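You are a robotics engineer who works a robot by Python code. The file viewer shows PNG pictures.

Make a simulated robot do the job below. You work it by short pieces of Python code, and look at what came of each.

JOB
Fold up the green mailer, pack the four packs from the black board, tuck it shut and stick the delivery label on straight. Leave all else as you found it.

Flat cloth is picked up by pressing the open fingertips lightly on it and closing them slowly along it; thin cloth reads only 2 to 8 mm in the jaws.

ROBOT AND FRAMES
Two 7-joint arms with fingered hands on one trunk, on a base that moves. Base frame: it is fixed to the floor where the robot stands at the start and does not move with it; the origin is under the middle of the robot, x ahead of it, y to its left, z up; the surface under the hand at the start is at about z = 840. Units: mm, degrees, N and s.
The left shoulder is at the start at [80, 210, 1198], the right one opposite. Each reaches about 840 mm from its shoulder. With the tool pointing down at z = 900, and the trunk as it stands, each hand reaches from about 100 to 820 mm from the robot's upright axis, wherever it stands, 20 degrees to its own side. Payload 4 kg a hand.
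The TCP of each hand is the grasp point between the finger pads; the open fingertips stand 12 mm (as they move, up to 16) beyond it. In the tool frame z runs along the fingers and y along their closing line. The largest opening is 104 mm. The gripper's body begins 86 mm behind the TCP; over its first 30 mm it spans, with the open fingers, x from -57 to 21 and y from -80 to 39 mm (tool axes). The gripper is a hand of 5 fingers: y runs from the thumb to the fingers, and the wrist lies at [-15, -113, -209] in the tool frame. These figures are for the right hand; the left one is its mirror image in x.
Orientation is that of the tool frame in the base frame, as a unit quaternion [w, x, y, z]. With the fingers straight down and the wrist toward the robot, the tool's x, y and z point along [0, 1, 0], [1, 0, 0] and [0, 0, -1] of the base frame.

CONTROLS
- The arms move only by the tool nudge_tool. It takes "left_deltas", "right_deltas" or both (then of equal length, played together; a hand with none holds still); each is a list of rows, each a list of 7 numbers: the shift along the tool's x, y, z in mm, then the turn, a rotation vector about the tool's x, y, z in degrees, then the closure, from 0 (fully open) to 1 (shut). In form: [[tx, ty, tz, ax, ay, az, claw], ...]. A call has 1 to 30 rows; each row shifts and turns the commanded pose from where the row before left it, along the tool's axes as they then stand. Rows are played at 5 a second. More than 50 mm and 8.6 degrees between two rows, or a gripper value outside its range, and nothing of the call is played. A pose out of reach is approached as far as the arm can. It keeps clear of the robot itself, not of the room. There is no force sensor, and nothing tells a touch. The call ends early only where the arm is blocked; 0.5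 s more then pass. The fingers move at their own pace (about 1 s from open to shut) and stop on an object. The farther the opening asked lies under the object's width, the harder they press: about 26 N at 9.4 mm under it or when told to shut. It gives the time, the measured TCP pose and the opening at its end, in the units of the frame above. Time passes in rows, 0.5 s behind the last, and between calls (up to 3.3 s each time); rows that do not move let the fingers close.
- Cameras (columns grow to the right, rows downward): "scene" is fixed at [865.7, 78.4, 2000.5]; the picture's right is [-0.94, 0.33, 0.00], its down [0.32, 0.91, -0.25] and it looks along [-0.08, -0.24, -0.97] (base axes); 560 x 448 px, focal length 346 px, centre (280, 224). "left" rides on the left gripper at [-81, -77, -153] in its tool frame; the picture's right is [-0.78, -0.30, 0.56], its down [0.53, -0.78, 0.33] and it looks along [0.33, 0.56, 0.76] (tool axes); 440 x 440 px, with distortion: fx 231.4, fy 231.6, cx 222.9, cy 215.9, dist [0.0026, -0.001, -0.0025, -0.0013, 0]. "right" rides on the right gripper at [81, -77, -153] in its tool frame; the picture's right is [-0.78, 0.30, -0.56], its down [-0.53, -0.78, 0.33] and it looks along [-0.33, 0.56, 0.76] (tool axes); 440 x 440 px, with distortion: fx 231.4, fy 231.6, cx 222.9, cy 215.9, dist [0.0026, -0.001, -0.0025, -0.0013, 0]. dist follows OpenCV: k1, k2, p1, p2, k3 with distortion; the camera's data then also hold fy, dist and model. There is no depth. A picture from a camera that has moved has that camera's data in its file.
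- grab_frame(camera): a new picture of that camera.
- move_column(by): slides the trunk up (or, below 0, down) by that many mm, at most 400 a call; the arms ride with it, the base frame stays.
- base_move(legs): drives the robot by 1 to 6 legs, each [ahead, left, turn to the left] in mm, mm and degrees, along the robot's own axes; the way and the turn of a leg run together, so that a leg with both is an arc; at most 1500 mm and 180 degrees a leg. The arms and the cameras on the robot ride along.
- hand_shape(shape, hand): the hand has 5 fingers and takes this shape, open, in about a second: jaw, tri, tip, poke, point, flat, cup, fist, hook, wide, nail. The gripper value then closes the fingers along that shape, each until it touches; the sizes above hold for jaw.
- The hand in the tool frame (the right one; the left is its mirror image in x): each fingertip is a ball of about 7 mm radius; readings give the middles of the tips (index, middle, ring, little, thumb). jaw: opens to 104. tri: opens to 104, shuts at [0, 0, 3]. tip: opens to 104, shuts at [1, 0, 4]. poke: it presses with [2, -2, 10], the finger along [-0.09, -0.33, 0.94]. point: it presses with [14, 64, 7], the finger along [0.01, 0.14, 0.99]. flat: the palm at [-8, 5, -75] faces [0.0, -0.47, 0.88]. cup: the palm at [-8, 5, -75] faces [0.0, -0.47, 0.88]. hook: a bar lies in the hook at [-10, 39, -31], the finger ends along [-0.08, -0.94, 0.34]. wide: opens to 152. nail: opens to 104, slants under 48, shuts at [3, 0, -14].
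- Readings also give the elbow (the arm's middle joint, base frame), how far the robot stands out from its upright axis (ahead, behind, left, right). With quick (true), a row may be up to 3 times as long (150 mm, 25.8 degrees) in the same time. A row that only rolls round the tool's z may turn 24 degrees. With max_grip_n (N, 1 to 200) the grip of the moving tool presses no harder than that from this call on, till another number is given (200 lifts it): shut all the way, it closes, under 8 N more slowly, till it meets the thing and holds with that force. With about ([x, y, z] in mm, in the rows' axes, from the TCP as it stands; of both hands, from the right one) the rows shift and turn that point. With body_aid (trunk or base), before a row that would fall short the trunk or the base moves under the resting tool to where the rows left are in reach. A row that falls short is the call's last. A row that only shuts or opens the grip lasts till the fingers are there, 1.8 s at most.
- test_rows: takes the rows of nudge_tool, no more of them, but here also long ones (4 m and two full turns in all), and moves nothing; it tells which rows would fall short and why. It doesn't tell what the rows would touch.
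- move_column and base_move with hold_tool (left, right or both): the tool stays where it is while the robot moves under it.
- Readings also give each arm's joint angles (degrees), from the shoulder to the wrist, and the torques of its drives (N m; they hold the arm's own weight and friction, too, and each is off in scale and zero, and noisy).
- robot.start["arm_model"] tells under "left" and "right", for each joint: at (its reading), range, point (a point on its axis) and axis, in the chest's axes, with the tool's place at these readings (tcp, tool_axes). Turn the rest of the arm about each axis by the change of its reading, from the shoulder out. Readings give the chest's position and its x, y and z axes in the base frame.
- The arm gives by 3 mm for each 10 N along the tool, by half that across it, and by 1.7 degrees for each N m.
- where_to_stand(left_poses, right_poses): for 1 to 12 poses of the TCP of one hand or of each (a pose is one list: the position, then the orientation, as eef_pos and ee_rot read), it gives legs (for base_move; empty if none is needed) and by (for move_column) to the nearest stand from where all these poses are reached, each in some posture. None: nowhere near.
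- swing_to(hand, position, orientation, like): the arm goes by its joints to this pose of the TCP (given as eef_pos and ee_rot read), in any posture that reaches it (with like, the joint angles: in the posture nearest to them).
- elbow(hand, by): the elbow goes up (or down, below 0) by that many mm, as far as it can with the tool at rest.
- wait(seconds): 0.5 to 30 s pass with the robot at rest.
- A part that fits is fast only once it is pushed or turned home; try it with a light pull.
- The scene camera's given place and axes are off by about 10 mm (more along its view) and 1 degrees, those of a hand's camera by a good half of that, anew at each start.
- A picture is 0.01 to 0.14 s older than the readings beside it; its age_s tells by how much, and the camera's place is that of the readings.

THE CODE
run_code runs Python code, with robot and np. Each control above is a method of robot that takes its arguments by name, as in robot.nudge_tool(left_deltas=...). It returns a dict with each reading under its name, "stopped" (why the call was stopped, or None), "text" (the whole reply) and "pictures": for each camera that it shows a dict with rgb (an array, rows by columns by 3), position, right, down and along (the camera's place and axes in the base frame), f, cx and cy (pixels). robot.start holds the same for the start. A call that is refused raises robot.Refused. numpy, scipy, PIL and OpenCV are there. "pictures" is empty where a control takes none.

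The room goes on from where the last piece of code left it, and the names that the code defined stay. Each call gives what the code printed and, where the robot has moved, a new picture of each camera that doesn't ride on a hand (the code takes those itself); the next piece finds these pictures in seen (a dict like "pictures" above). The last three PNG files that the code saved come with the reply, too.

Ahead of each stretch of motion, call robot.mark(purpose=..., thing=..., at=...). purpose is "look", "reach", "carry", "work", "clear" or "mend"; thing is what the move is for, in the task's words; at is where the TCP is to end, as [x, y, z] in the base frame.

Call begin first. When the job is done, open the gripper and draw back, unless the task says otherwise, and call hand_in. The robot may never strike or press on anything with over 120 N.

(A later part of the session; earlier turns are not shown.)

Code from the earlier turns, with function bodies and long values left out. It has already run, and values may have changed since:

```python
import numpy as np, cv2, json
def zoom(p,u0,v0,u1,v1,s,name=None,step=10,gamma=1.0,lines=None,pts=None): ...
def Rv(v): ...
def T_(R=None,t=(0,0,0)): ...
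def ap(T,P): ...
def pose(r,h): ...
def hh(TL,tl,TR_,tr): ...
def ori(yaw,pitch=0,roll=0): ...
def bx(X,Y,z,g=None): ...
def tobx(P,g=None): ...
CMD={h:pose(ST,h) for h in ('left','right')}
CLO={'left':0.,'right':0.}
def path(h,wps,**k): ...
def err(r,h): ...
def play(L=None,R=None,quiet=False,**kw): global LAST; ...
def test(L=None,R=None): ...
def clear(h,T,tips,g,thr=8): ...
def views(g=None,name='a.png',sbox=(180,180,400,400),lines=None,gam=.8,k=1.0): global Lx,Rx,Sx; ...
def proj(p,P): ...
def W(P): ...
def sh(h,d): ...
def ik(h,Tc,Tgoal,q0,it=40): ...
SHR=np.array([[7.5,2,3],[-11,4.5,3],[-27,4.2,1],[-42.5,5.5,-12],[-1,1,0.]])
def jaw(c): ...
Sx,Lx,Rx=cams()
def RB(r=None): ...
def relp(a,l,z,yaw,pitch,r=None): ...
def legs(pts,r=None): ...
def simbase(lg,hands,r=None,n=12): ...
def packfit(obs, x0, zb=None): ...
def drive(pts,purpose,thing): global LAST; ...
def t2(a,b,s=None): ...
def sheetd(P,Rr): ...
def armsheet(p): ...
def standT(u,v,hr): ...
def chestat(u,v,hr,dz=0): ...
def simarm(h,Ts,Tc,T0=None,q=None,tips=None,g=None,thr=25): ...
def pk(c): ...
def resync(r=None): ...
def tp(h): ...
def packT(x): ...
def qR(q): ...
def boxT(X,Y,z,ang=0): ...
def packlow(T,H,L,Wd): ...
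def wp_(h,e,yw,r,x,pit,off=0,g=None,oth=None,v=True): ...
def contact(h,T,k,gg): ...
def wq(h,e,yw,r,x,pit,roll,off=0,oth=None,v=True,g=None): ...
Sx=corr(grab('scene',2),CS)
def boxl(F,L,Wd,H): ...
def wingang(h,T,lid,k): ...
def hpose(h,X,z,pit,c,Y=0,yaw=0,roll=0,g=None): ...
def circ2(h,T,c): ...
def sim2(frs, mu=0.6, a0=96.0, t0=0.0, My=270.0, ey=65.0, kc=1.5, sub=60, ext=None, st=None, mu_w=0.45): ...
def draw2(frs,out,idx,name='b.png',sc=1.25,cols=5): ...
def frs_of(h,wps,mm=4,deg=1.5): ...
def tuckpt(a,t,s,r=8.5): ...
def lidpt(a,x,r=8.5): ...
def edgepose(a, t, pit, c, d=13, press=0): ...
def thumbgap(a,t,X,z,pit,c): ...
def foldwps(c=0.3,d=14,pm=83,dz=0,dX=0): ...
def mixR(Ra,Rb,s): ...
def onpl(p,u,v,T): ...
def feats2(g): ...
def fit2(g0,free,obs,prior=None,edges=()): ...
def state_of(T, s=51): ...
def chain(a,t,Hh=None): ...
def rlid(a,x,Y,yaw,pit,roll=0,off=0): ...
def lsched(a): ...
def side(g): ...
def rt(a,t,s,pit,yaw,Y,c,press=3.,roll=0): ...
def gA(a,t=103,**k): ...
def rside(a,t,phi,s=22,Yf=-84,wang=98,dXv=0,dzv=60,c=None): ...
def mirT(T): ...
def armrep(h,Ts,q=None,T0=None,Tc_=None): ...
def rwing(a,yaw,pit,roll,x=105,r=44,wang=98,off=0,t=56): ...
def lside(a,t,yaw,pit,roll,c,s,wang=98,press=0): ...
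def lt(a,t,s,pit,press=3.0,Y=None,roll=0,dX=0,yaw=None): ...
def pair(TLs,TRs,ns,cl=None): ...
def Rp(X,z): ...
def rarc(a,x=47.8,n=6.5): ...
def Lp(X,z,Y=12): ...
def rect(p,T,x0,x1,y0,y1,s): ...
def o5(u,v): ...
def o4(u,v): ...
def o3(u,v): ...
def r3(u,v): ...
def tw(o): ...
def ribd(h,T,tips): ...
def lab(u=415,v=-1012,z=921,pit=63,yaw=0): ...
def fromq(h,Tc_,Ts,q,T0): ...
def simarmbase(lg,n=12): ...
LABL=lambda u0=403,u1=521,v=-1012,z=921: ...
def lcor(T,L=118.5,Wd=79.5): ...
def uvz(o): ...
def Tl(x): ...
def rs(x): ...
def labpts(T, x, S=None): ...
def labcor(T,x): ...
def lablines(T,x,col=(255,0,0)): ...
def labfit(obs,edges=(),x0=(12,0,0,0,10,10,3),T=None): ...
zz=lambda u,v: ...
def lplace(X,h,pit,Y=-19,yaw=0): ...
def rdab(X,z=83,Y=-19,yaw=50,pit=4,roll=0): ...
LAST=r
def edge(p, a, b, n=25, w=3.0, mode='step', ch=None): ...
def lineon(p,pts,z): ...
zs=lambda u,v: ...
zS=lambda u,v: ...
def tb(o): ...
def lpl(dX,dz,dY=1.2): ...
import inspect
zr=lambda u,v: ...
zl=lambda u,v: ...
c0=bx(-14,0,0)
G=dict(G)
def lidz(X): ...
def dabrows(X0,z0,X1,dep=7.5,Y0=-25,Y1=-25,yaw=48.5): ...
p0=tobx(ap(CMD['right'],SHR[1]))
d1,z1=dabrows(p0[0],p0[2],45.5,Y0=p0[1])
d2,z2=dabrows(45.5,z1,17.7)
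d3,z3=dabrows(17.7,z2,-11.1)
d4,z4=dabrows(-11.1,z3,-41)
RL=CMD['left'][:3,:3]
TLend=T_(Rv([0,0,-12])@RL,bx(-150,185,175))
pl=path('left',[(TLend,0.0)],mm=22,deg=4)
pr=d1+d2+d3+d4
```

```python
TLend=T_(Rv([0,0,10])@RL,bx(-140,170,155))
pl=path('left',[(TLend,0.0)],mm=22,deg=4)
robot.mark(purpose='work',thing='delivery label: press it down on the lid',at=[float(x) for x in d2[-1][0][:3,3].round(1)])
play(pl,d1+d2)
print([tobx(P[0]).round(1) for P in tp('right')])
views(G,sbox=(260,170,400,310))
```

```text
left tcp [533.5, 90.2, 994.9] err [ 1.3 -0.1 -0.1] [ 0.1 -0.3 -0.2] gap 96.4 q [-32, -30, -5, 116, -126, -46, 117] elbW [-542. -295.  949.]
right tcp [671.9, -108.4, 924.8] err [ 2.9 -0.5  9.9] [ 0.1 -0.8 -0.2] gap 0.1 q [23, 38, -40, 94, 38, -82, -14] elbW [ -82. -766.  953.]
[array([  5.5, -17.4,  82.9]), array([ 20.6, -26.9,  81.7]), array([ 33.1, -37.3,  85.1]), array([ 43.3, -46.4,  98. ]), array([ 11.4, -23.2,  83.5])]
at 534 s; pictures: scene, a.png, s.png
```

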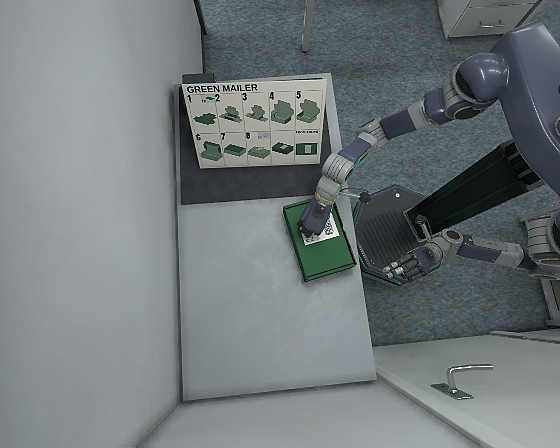

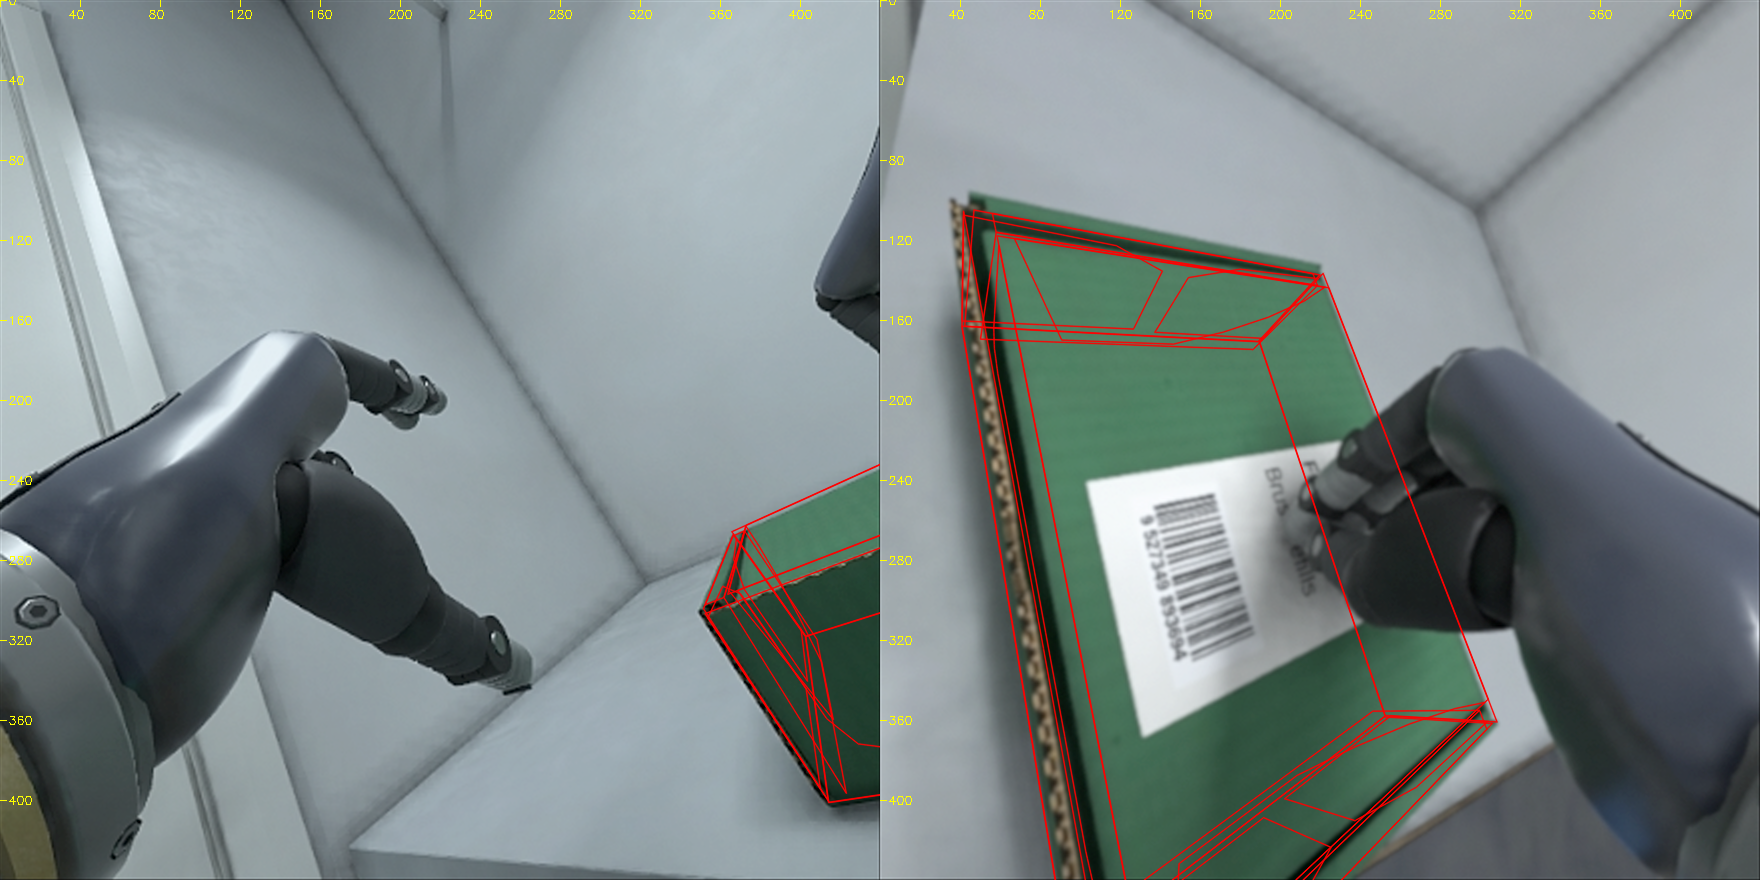

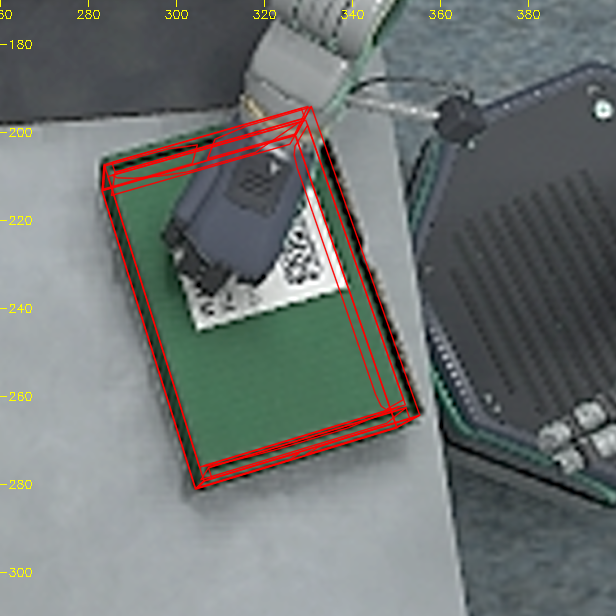

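```python
print([l for l in LAST['text'].split('\n') if l.startswith('right')])
q=np.array(LAST['right_joint angles']);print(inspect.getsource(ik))
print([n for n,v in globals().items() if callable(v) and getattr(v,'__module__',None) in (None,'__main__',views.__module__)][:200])
```

```text
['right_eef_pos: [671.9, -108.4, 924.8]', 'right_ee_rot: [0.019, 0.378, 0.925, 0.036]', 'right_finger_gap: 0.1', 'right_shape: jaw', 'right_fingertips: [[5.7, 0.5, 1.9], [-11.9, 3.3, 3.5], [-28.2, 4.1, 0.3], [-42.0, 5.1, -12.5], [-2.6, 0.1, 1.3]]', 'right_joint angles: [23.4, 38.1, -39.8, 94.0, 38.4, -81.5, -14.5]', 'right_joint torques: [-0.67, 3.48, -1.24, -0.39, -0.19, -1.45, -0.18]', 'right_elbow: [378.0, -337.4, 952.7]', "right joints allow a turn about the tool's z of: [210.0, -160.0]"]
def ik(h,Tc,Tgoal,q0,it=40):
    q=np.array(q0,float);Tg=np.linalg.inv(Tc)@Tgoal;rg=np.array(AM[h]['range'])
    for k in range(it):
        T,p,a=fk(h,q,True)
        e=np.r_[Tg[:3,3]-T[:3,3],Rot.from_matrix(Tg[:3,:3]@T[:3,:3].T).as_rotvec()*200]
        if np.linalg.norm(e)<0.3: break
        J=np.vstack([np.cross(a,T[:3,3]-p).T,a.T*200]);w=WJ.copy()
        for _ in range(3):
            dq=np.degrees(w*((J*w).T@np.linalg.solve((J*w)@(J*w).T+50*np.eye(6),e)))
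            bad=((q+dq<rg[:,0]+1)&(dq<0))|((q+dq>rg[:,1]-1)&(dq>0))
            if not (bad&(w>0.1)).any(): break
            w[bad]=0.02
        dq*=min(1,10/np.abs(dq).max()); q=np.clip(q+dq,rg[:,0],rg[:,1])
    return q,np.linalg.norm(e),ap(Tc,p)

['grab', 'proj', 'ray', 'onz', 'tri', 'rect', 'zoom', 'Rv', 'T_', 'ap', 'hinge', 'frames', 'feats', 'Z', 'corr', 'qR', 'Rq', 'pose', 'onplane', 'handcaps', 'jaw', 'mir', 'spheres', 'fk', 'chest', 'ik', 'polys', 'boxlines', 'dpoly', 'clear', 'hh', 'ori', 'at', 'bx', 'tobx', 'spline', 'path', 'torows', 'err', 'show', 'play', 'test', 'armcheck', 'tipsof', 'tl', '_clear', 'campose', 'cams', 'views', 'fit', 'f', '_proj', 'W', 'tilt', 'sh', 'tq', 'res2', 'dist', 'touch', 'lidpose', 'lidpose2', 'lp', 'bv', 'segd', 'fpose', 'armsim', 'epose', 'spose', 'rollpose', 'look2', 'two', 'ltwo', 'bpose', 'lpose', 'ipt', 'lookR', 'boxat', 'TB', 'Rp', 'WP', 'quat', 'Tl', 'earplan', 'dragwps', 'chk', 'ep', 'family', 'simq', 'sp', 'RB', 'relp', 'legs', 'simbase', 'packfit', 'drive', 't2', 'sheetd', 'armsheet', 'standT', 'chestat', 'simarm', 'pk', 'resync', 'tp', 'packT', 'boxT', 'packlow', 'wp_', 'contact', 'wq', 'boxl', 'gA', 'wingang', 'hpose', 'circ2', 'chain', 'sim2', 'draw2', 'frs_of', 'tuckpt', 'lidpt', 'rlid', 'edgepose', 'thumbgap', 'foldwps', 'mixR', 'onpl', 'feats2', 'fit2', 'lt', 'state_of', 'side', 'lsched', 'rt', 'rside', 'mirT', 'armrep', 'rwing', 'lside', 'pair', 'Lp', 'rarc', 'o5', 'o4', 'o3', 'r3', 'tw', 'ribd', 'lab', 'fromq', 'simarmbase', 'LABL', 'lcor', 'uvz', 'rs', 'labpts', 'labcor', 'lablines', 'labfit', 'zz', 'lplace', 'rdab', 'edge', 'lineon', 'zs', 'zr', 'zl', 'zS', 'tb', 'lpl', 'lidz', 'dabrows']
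at 534 s; pictures: none, as the robot has not moved
```

```python
def lidz(X): return 76.8-(80-X)*0.041
d3,z3=dabrows(17.7,z2,-13);d4,z4=dabrows(-13,z3,-43);print(z3,z4)
robot.mark(purpose='work',thing='delivery label: press it down on the lid',at=[float(x) for x in d4[-1][0][:3,3].round(1)])
play(None,d3,quiet=True);print([tobx(P[0]).round(1) for P in tp('right')],err(LAST,'right'))
play(None,d4)
print([tobx(P[0]).round(1) for P in tp('right')],LAST['right_joint torques'])
views(G,sbox=(260,170,400,310))
```

```text
72.487 71.25699999999999
[array([-27. , -16.7,  81.7]), array([-11.9, -26.2,  80.5]), array([  0.6, -36.6,  83.8]), array([ 10.9, -45.7,  96.8]), array([-19.8, -21.7,  82.5])] (array([1.2, 0.2, 8.4]), array([ 0.1, -0.6, -0.1]))
right tcp [611.6, -103.8, 923.4] err [3.2 1.1 9.5] [-0.1 -0.8 -0.2] gap 0.1 q [27, 29, -43, 108, 34, -86, -12] elbW [-126. -773.  929.]
[array([-55. , -15.7,  81.5]), array([-39.9, -25.3,  80.3]), array([-27.4, -35.7,  83.7]), array([-17.2, -44.8,  96.7]), array([-47.4, -21.4,  83.2])] [-0.65, 3.21, -0.75, 0.08, 0.05, -1.23, -0.09]
at 542 s; pictures: scene, a.png, s.png
```

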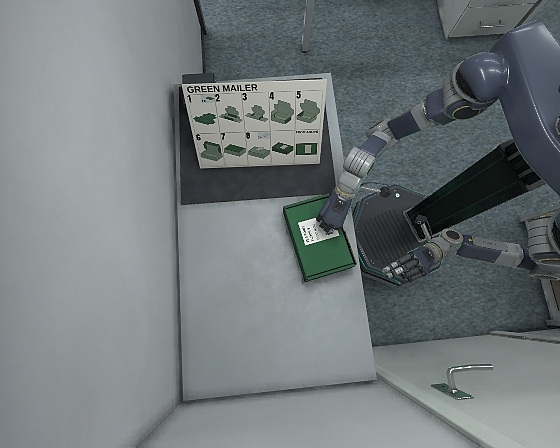

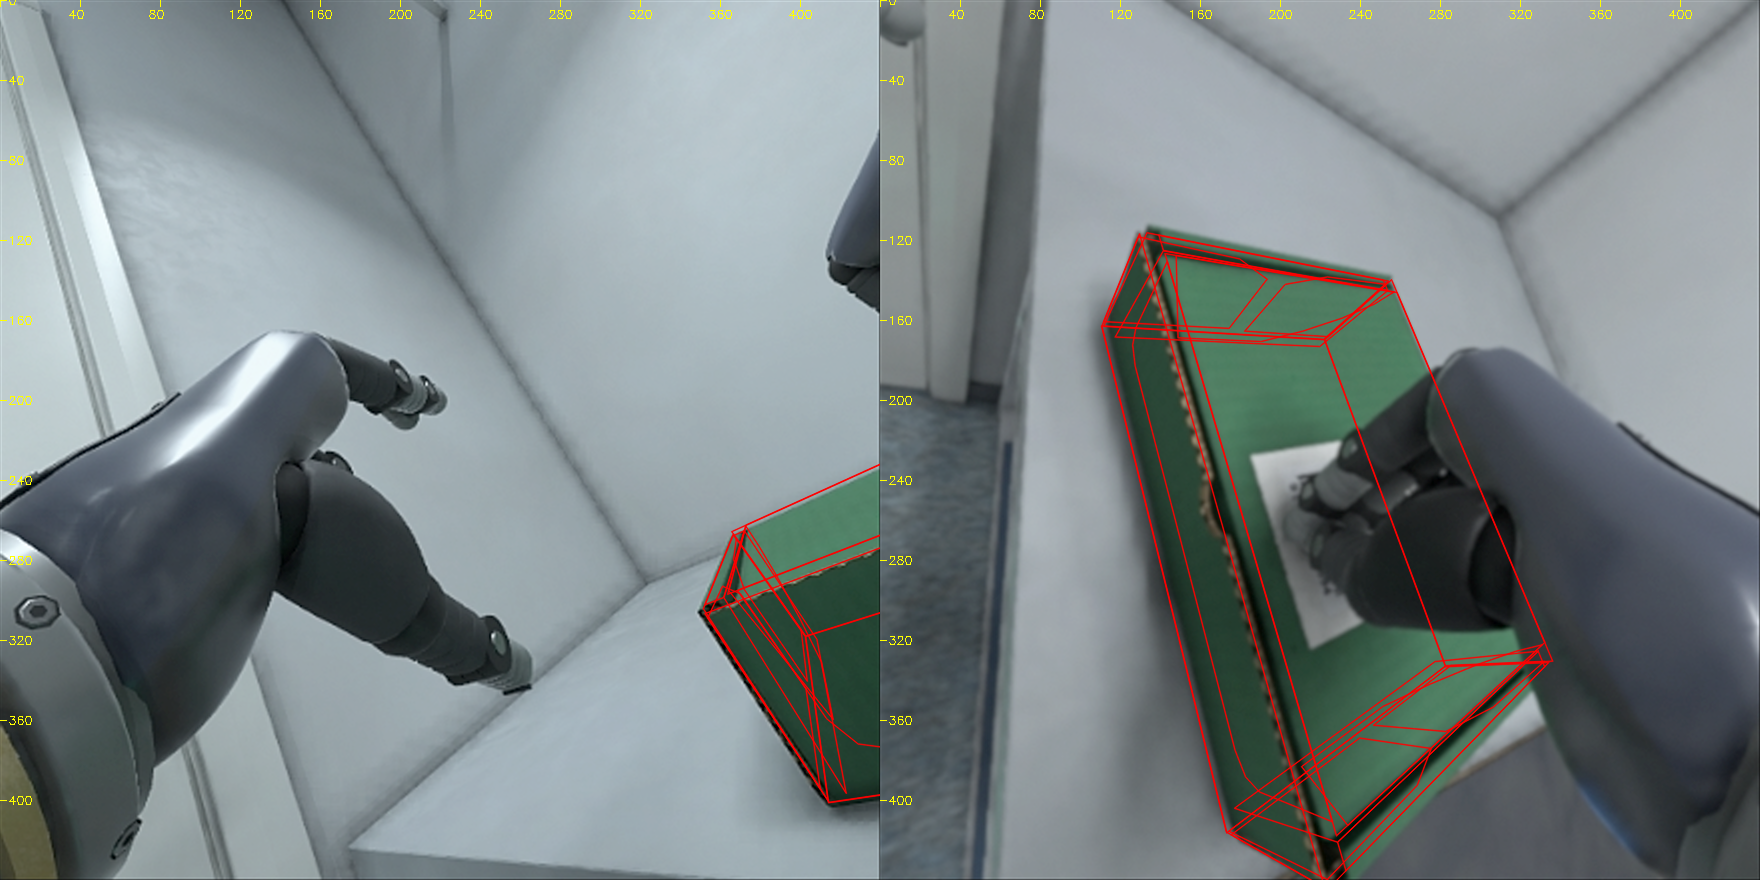

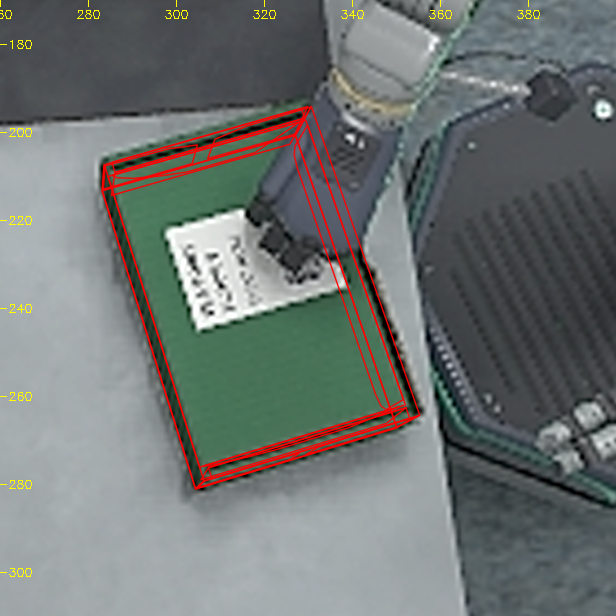

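```python
LC=np.array([bx(x,y,74) for x,y in [(-62,18),(53,18),(53,-59),(-62,-59)]])
def camat(T):
    T0=pose(LAST,'right');D=T@np.linalg.inv(T0);p=dict(Rx);p['position']=ap(D,Rx['position'])
    for k in ('right','down','along'):p[k]=D[:3,:3]@np.asarray(Rx[k])
    return p
for P,yw,pt_ in [((-120,-60,200),48,10),((-130,-90,200),30,10),((-140,-100,200),20,15),((-150,-110,190),10,20),((-120,-120,210),15,15),((-150,-130,200),0,25),((-130,-140,200),5,15)]:
    T=T_(ori(G['psi']+yw,pt_),bx(*P));print(P,yw,pt_,proj(camat(T),LC).round().astype(int).tolist(),armrep('right',[sh('right',[0,0,35]),T]),hh(CMD['left'],jaw(0),T,jaw(0)))
```

```text
(-120, -60, 200) 48 10 [[173, 233], [230, 225], [248, 267], [192, 287]] ({'lim': 10, 'e': 0, 'sheet': 109, 'axis': 375, 'handle': 527, 'q6': 88}, [31, 40, -34, 127, 49, -105, 1], [-82.0, -790.0, 954.0]) ('f0b', 'f0c', 169)
(-130, -90, 200) 30 10 [[146, 205], [199, 185], [224, 221], [178, 252]] ({'lim': 3, 'e': 0, 'sheet': 114, 'axis': 375, 'handle': 527, 'q6': 88}, [31, 37, -35, 136, 35, -112, 14], [-91.0, -788.0, 948.0]) ('cam', 'tc', 192)
(-140, -100, 200) 20 15 [[123, 204], [172, 177], [203, 210], [164, 246]] ({'lim': 3, 'e': 0, 'sheet': 114, 'axis': 371, 'handle': 527, 'q6': 88}, [31, 31, -39, 143, 20, -112, 17], [-118.0, -781.0, 931.0]) ('cam', 'tc', 184)
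(-150, -110, 190) 10 20 [[97, 199], [144, 168], [181, 198], [148, 238]] ({'lim': 0, 'e': 9, 'sheet': 114, 'axis': 333, 'handle': 527, 'q6': 88}, [28, 19, -46, 147, -4, -107, 18], [-170.0, -766.0, 909.0]) ('cam', 'tc', 175)
(-120, -120, 210) 15 15 [[86, 204], [143, 171], [178, 205], [134, 247]] ({'lim': 2, 'e': 0, 'sheet': 114, 'axis': 375, 'handle': 527, 'q6': 88}, [32, 35, -36, 141, 21, -113, 19], [-101.0, -787.0, 942.0]) ('cam', 'tc', 209)
(-150, -130, 200) 0 25 [[44, 206], [95, 166], [141, 195], [110, 241]] ({'lim': 0, 'e': 17, 'sheet': 114, 'axis': 321, 'handle': 527, 'q6': 88}, [20, 17, -50, 147, -25, -108, 22], [-180.0, -756.0, 905.0]) ('cam', 'cam', 172)
(-130, -140, 200) 5 15 [[54, 188], [112, 148], [156, 181], [115, 228]] ({'lim': 2, 'e': 0, 'sheet': 114, 'axis': 368, 'handle': 527, 'q6': 88}, [46, 41, -56, 144, 18, -113, 36], [-96.0, -839.0, 961.0]) ('cam', 'cam', 206)
at 542 s; pictures: none, as the robot has not moved
```

```python
out=[]
for X in (-100,-70,-40):
 for Y in (-110,-70):
  for z in (190,):
   for yw in (30,45):
    for pt_ in (20,35):
        T=T_(ori(G['psi']+yw,pt_),bx(X,Y,z));r=armrep('right',[sh('right',[0,0,35]),T]);q=proj(camat(T),LC)
        print((X,Y,z),yw,pt_,q.round().astype(int).tolist(),r[0]['lim'],r[0]['sheet'],r[1],r[2])
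```

```text
(-100, -110, 190) 30 20 [[107, 213], [169, 196], [198, 232], [145, 264]] 11 114 [41, 23, -34, 136, 34, -96, -3] [-163.0, -787.0, 914.0]
(-100, -110, 190) 30 35 [[87, 242], [149, 226], [181, 260], [130, 291]] 8 114 [48, 0, -32, 139, 39, -76, -26] [-274.0, -737.0, 896.0]
(-100, -110, 190) 45 20 [[135, 216], [195, 212], [217, 251], [158, 267]] 18 114 [44, 27, -30, 129, 53, -97, -16] [-151.0, -799.0, 920.0]
(-100, -110, 190) 45 35 [[116, 244], [176, 242], [202, 278], [144, 294]] 17 114 [52, 10, -28, 130, 61, -84, -34] [-231.0, -763.0, 898.0]
(-100, -70, 190) 30 20 [[127, 239], [184, 215], [214, 252], [166, 291]] 12 114 [33, 25, -39, 135, 25, -94, 5] [-148.0, -779.0, 917.0]
(-100, -70, 190) 30 35 [[109, 267], [165, 244], [199, 279], [155, 319]] 7 114 [40, -1, -39, 140, 25, -71, -18] [-275.0, -741.0, 896.0]
(-100, -70, 190) 45 20 [[146, 241], [206, 232], [229, 273], [172, 297]] 17 114 [38, 27, -34, 130, 46, -93, -10] [-142.0, -790.0, 922.0]
(-100, -70, 190) 45 35 [[130, 269], [189, 260], [217, 299], [162, 325]] 15 114 [46, 8, -33, 132, 52, -79, -29] [-235.0, -758.0, 897.0]
(-70, -110, 190) 30 20 [[83, 220], [157, 199], [188, 239], [124, 276]] 17 114 [39, 27, -34, 130, 34, -92, -3] [-144.0, -791.0, 921.0]
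(-70, -110, 190) 30 35 [[61, 248], [136, 229], [171, 266], [109, 304]] 13 114 [46, 7, -33, 134, 38, -73, -22] [-242.0, -755.0, 896.0]
(-70, -110, 190) 45 20 [[112, 217], [183, 213], [205, 254], [136, 273]] 22 114 [42, 30, -30, 123, 53, -93, -17] [-133.0, -803.0, 928.0]
(-70, -110, 190) 45 35 [[92, 245], [163, 242], [190, 281], [121, 301]] 22 110 [49, 15, -28, 125, 60, -81, -33] [-206.0, -776.0, 902.0]
(-70, -70, 190) 30 20 [[104, 249], [172, 220], [204, 260], [147, 306]] 18 114 [32, 28, -38, 129, 27, -91, 4] [-131.0, -782.0, 925.0]
(-70, -70, 190) 30 35 [[86, 277], [154, 248], [190, 287], [136, 335]] 13 114 [39, 7, -38, 134, 26, -69, -14] [-239.0, -756.0, 896.0]
(-70, -70, 190) 45 20 [[124, 245], [194, 234], [217, 278], [150, 307]] 24 114 [37, 31, -34, 123, 47, -90, -11] [-125.0, -793.0, 930.0]
(-70, -70, 190) 45 35 [[107, 272], [177, 262], [206, 304], [140, 336]] 21 114 [44, 14, -33, 126, 52, -76, -28] [-207.0, -771.0, 901.0]
(-40, -110, 190) 30 20 [[54, 229], [142, 204], [175, 246], [99, 291]] 23 114 [38, 30, -33, 124, 35, -89, -3] [-127.0, -794.0, 929.0]
(-40, -110, 190) 30 35 [[29, 256], [122, 233], [159, 274], [82, 321]] 19 114 [44, 13, -33, 128, 38, -71, -19] [-213.0, -768.0, 900.0]
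(-40, -110, 190) 45 20 [[86, 218], [168, 214], [190, 258], [109, 281]] 24 97 [41, 34, -30, 116, 53, -90, -18] [-116.0, -806.0, 937.0]
(-40, -110, 190) 45 35 [[64, 246], [149, 243], [176, 285], [93, 309]] 25 95 [47, 20, -29, 119, 60, -77, -32] [-182.0, -787.0, 908.0]
(-40, -70, 190) 30 20 [[77, 261], [159, 226], [193, 269], [123, 325]] 24 114 [32, 32, -37, 123, 28, -88, 4] [-115.0, -783.0, 933.0]
(-40, -70, 190) 30 35 [[56, 289], [141, 254], [180, 296], [112, 357]] 19 114 [38, 13, -38, 128, 28, -67, -11] [-208.0, -766.0, 900.0]
(-40, -70, 190) 45 20 [[97, 249], [179, 236], [204, 284], [123, 318]] 25 108 [35, 34, -33, 117, 47, -87, -12] [-108.0, -794.0, 939.0]
(-40, -70, 190) 45 35 [[78, 277], [162, 264], [193, 310], [111, 349]] 25 114 [42, 19, -33, 120, 53, -73, -27] [-181.0, -781.0, 908.0]
at 542 s; pictures: none, as the robot has not moved
```

```python
TRend=T_(ori(G['psi']+42,28),bx(-88,-92,190))
pr=path('right',[(sh('right',[0,0,30]),1.0),(TRend,0.0)],mm=20,deg=4)
bad=[(i,clear('right',T,jaw(c),G,6),hh(CMD['left'],jaw(0),T,jaw(c))[2]) for i,(T,c) in enumerate(pr)];print(bad)
rep=armrep('right',[T for T,c in pr]);print(rep)
if rep[0]['sheet']>50 and all(not b[1] for b in bad[3:]):
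    robot.mark(purpose='clear',thing='green mailer with the delivery label',at=[float(x) for x in TRend[:3,3].round(1)])
    play(None,pr)
    views(None,sbox=(260,170,400,310))
```

```text
[(0, {'lid': ('f1c', -5.8)}, 149), (1, {}, 159), (2, {}, 165), (3, {}, 170), (4, {}, 174), (5, {}, 182), (6, {}, 189), (7, {}, 199), (8, {}, 208), (9, {}, 213)]
({'lim': 16, 'e': 0, 'sheet': 118, 'axis': 342, 'handle': 526, 'q6': 86}, [44, 18, -32, 131, 49, -86, -20], [-190.0, -780.0, 905.0])
right tcp [572.0, -174.4, 1032.5] err [ 0.7 -0.5  2.5] [-0.3  0.  -0.1] gap 95.5 q [44, 18, -31, 131, 49, -86, -20] elbW [-187. -780.  907.]
at 549 s; pictures: scene, a.png, s.png
```

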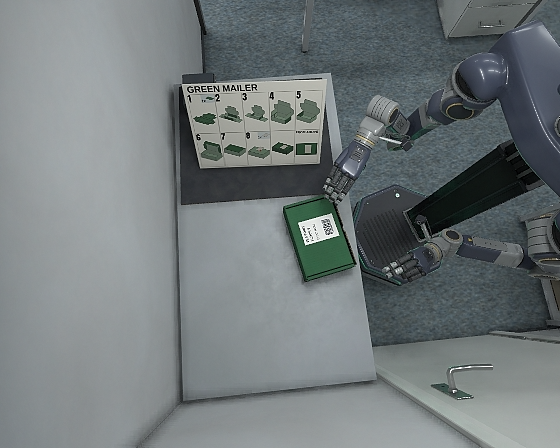

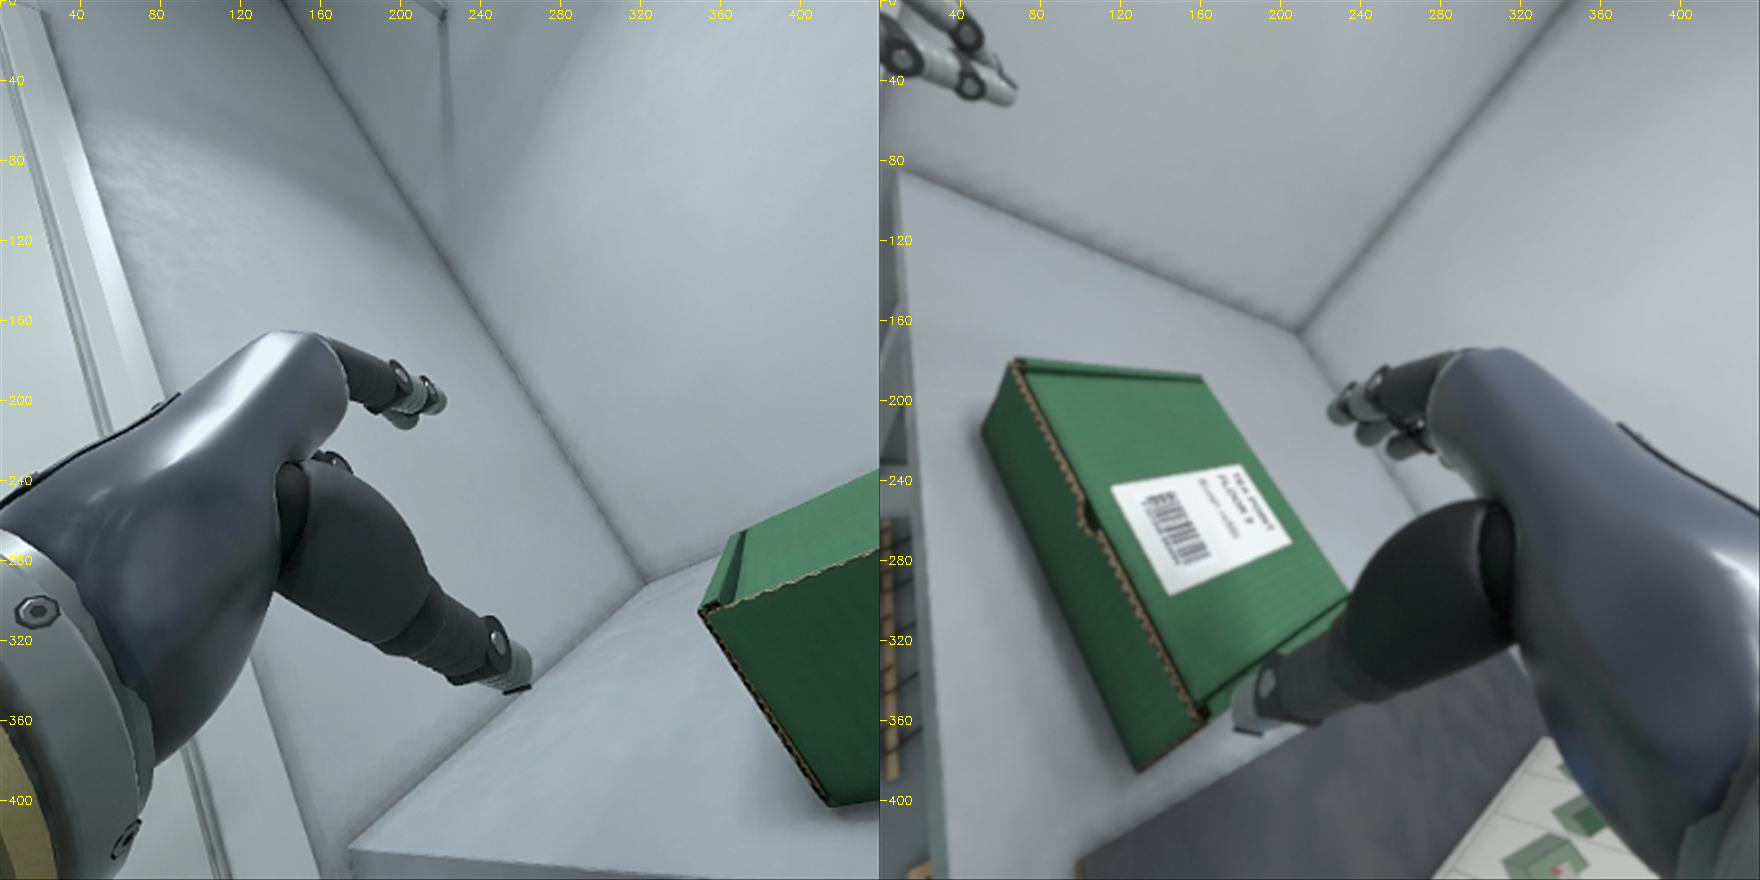

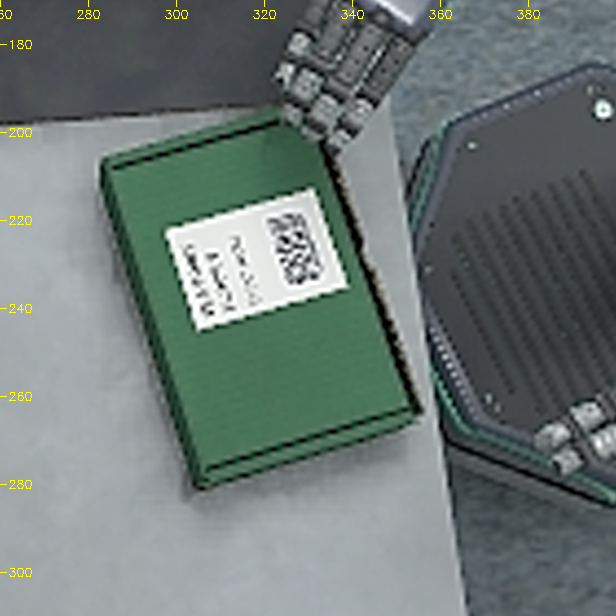

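```python
zoom(Sx,270,185,370,295,9,'s.png',step=10,gamma=.8)
zoom(Rx,40,165,250,400,5,'a.png',step=20,gamma=.7)
zoom(Sx,175,70,335,175,7,'b.png',step=20,gamma=.9)
z=74
print('S lid left gap',lineon(Sx,edge(Sx,zs(350,821),zs(725,705),mode='line',w=1.6),z))
print('S lid right gap',lineon(Sx,edge(Sx,zs(145,205),zs(470,112),mode='line',w=1.6),z))
print('S front gap',lineon(Sx,edge(Sx,zs(590,215),zs(750,680),mode='line',w=2.2),z))
print('S label left',lineon(Sx,edge(Sx,zs(335,536),zs(600,457),w=1.8),z))
print('S label right',lineon(Sx,edge(Sx,zs(265,327),zs(535,251),w=1.8),z))
print('S label near',lineon(Sx,edge(Sx,zs(557,265),zs(614,432),w=1.8),z))
print('S label far',lineon(Sx,edge(Sx,zs(254,350),zs(307,525),w=1.8),z))
print('box corners in table frame',[W(bx(x,y,0)).round().tolist() for x,y in [(-80,121),(-80,-121),(80,-121),(80,121)]])
```

```text
S lid left gap (array([  0.7, 113.8]), np.float64(-0.13), np.float64(0.31))
S lid right gap (array([  10.8, -115.9]), np.float64(-0.37), np.float64(0.32))
S front gap (array([-79.8,  21.2]), np.float64(-0.02), np.float64(0.47))
S label left (array([-5.6, 17.4]), np.float64(-0.29), np.float64(0.49))
S label right (array([ -6.2, -59.8]), np.float64(-0.41), np.float64(0.45))
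S label near (array([-62.9, -21.1]), np.float64(0.34), np.float64(0.47))
S label far (array([ 51.5, -21.3]), np.float64(0.3), np.float64(0.51))
box corners in table frame [[32.0, -350.0, 840.0], [79.0, -588.0, 840.0], [236.0, -556.0, 840.0], [189.0, -319.0, 840.0]]
at 549 s; pictures: s.png, a.png, b.png
```

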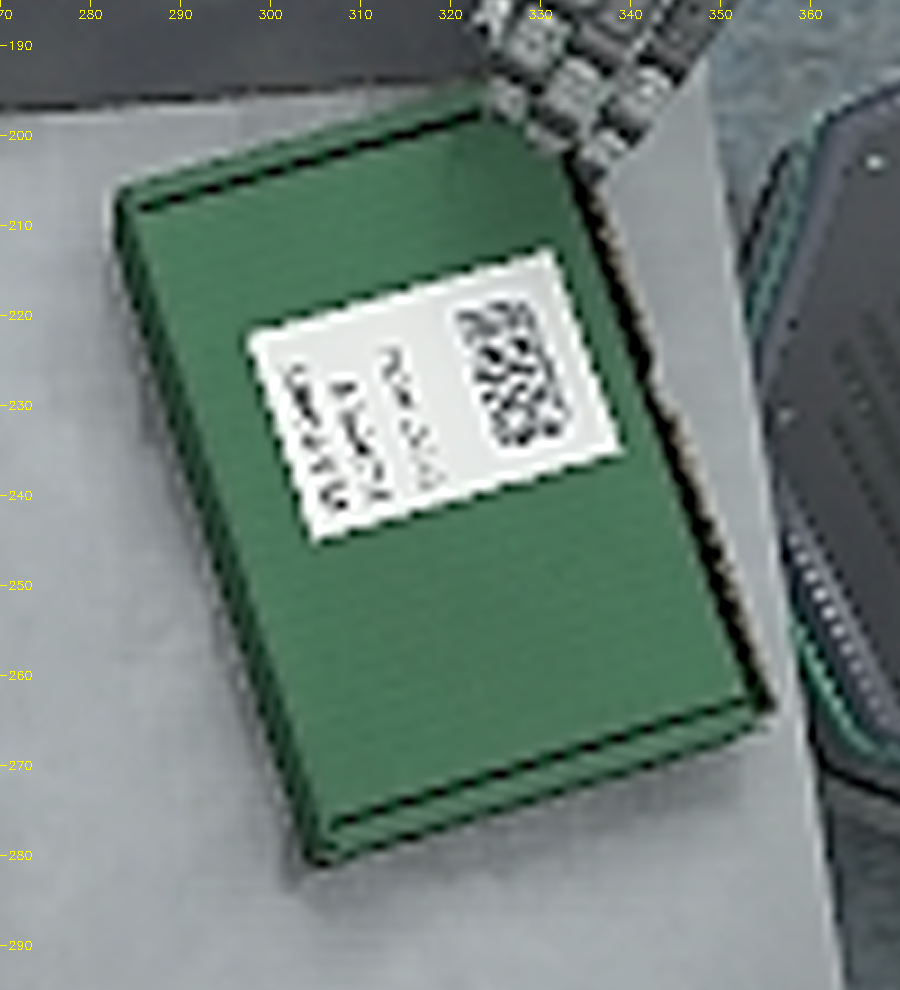

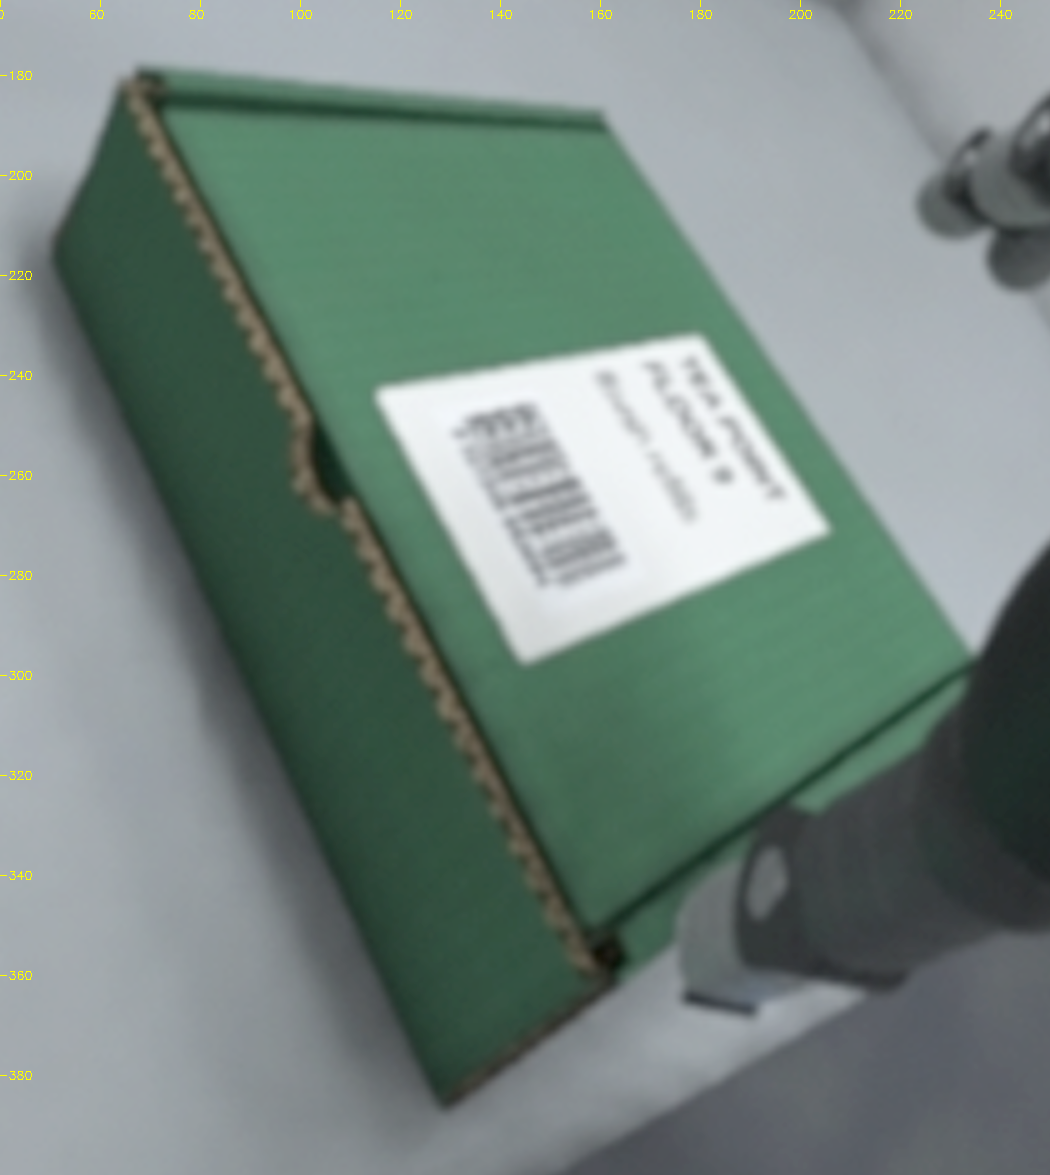

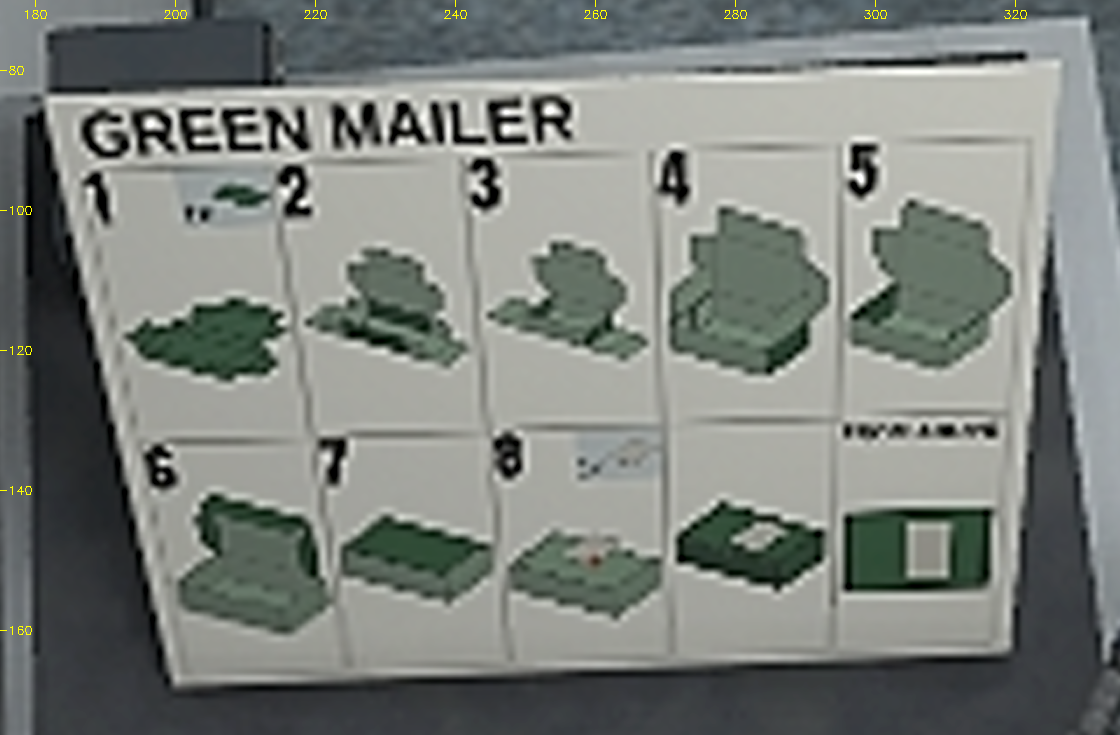

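Request:
hand_in()

```text
Handed in.
```

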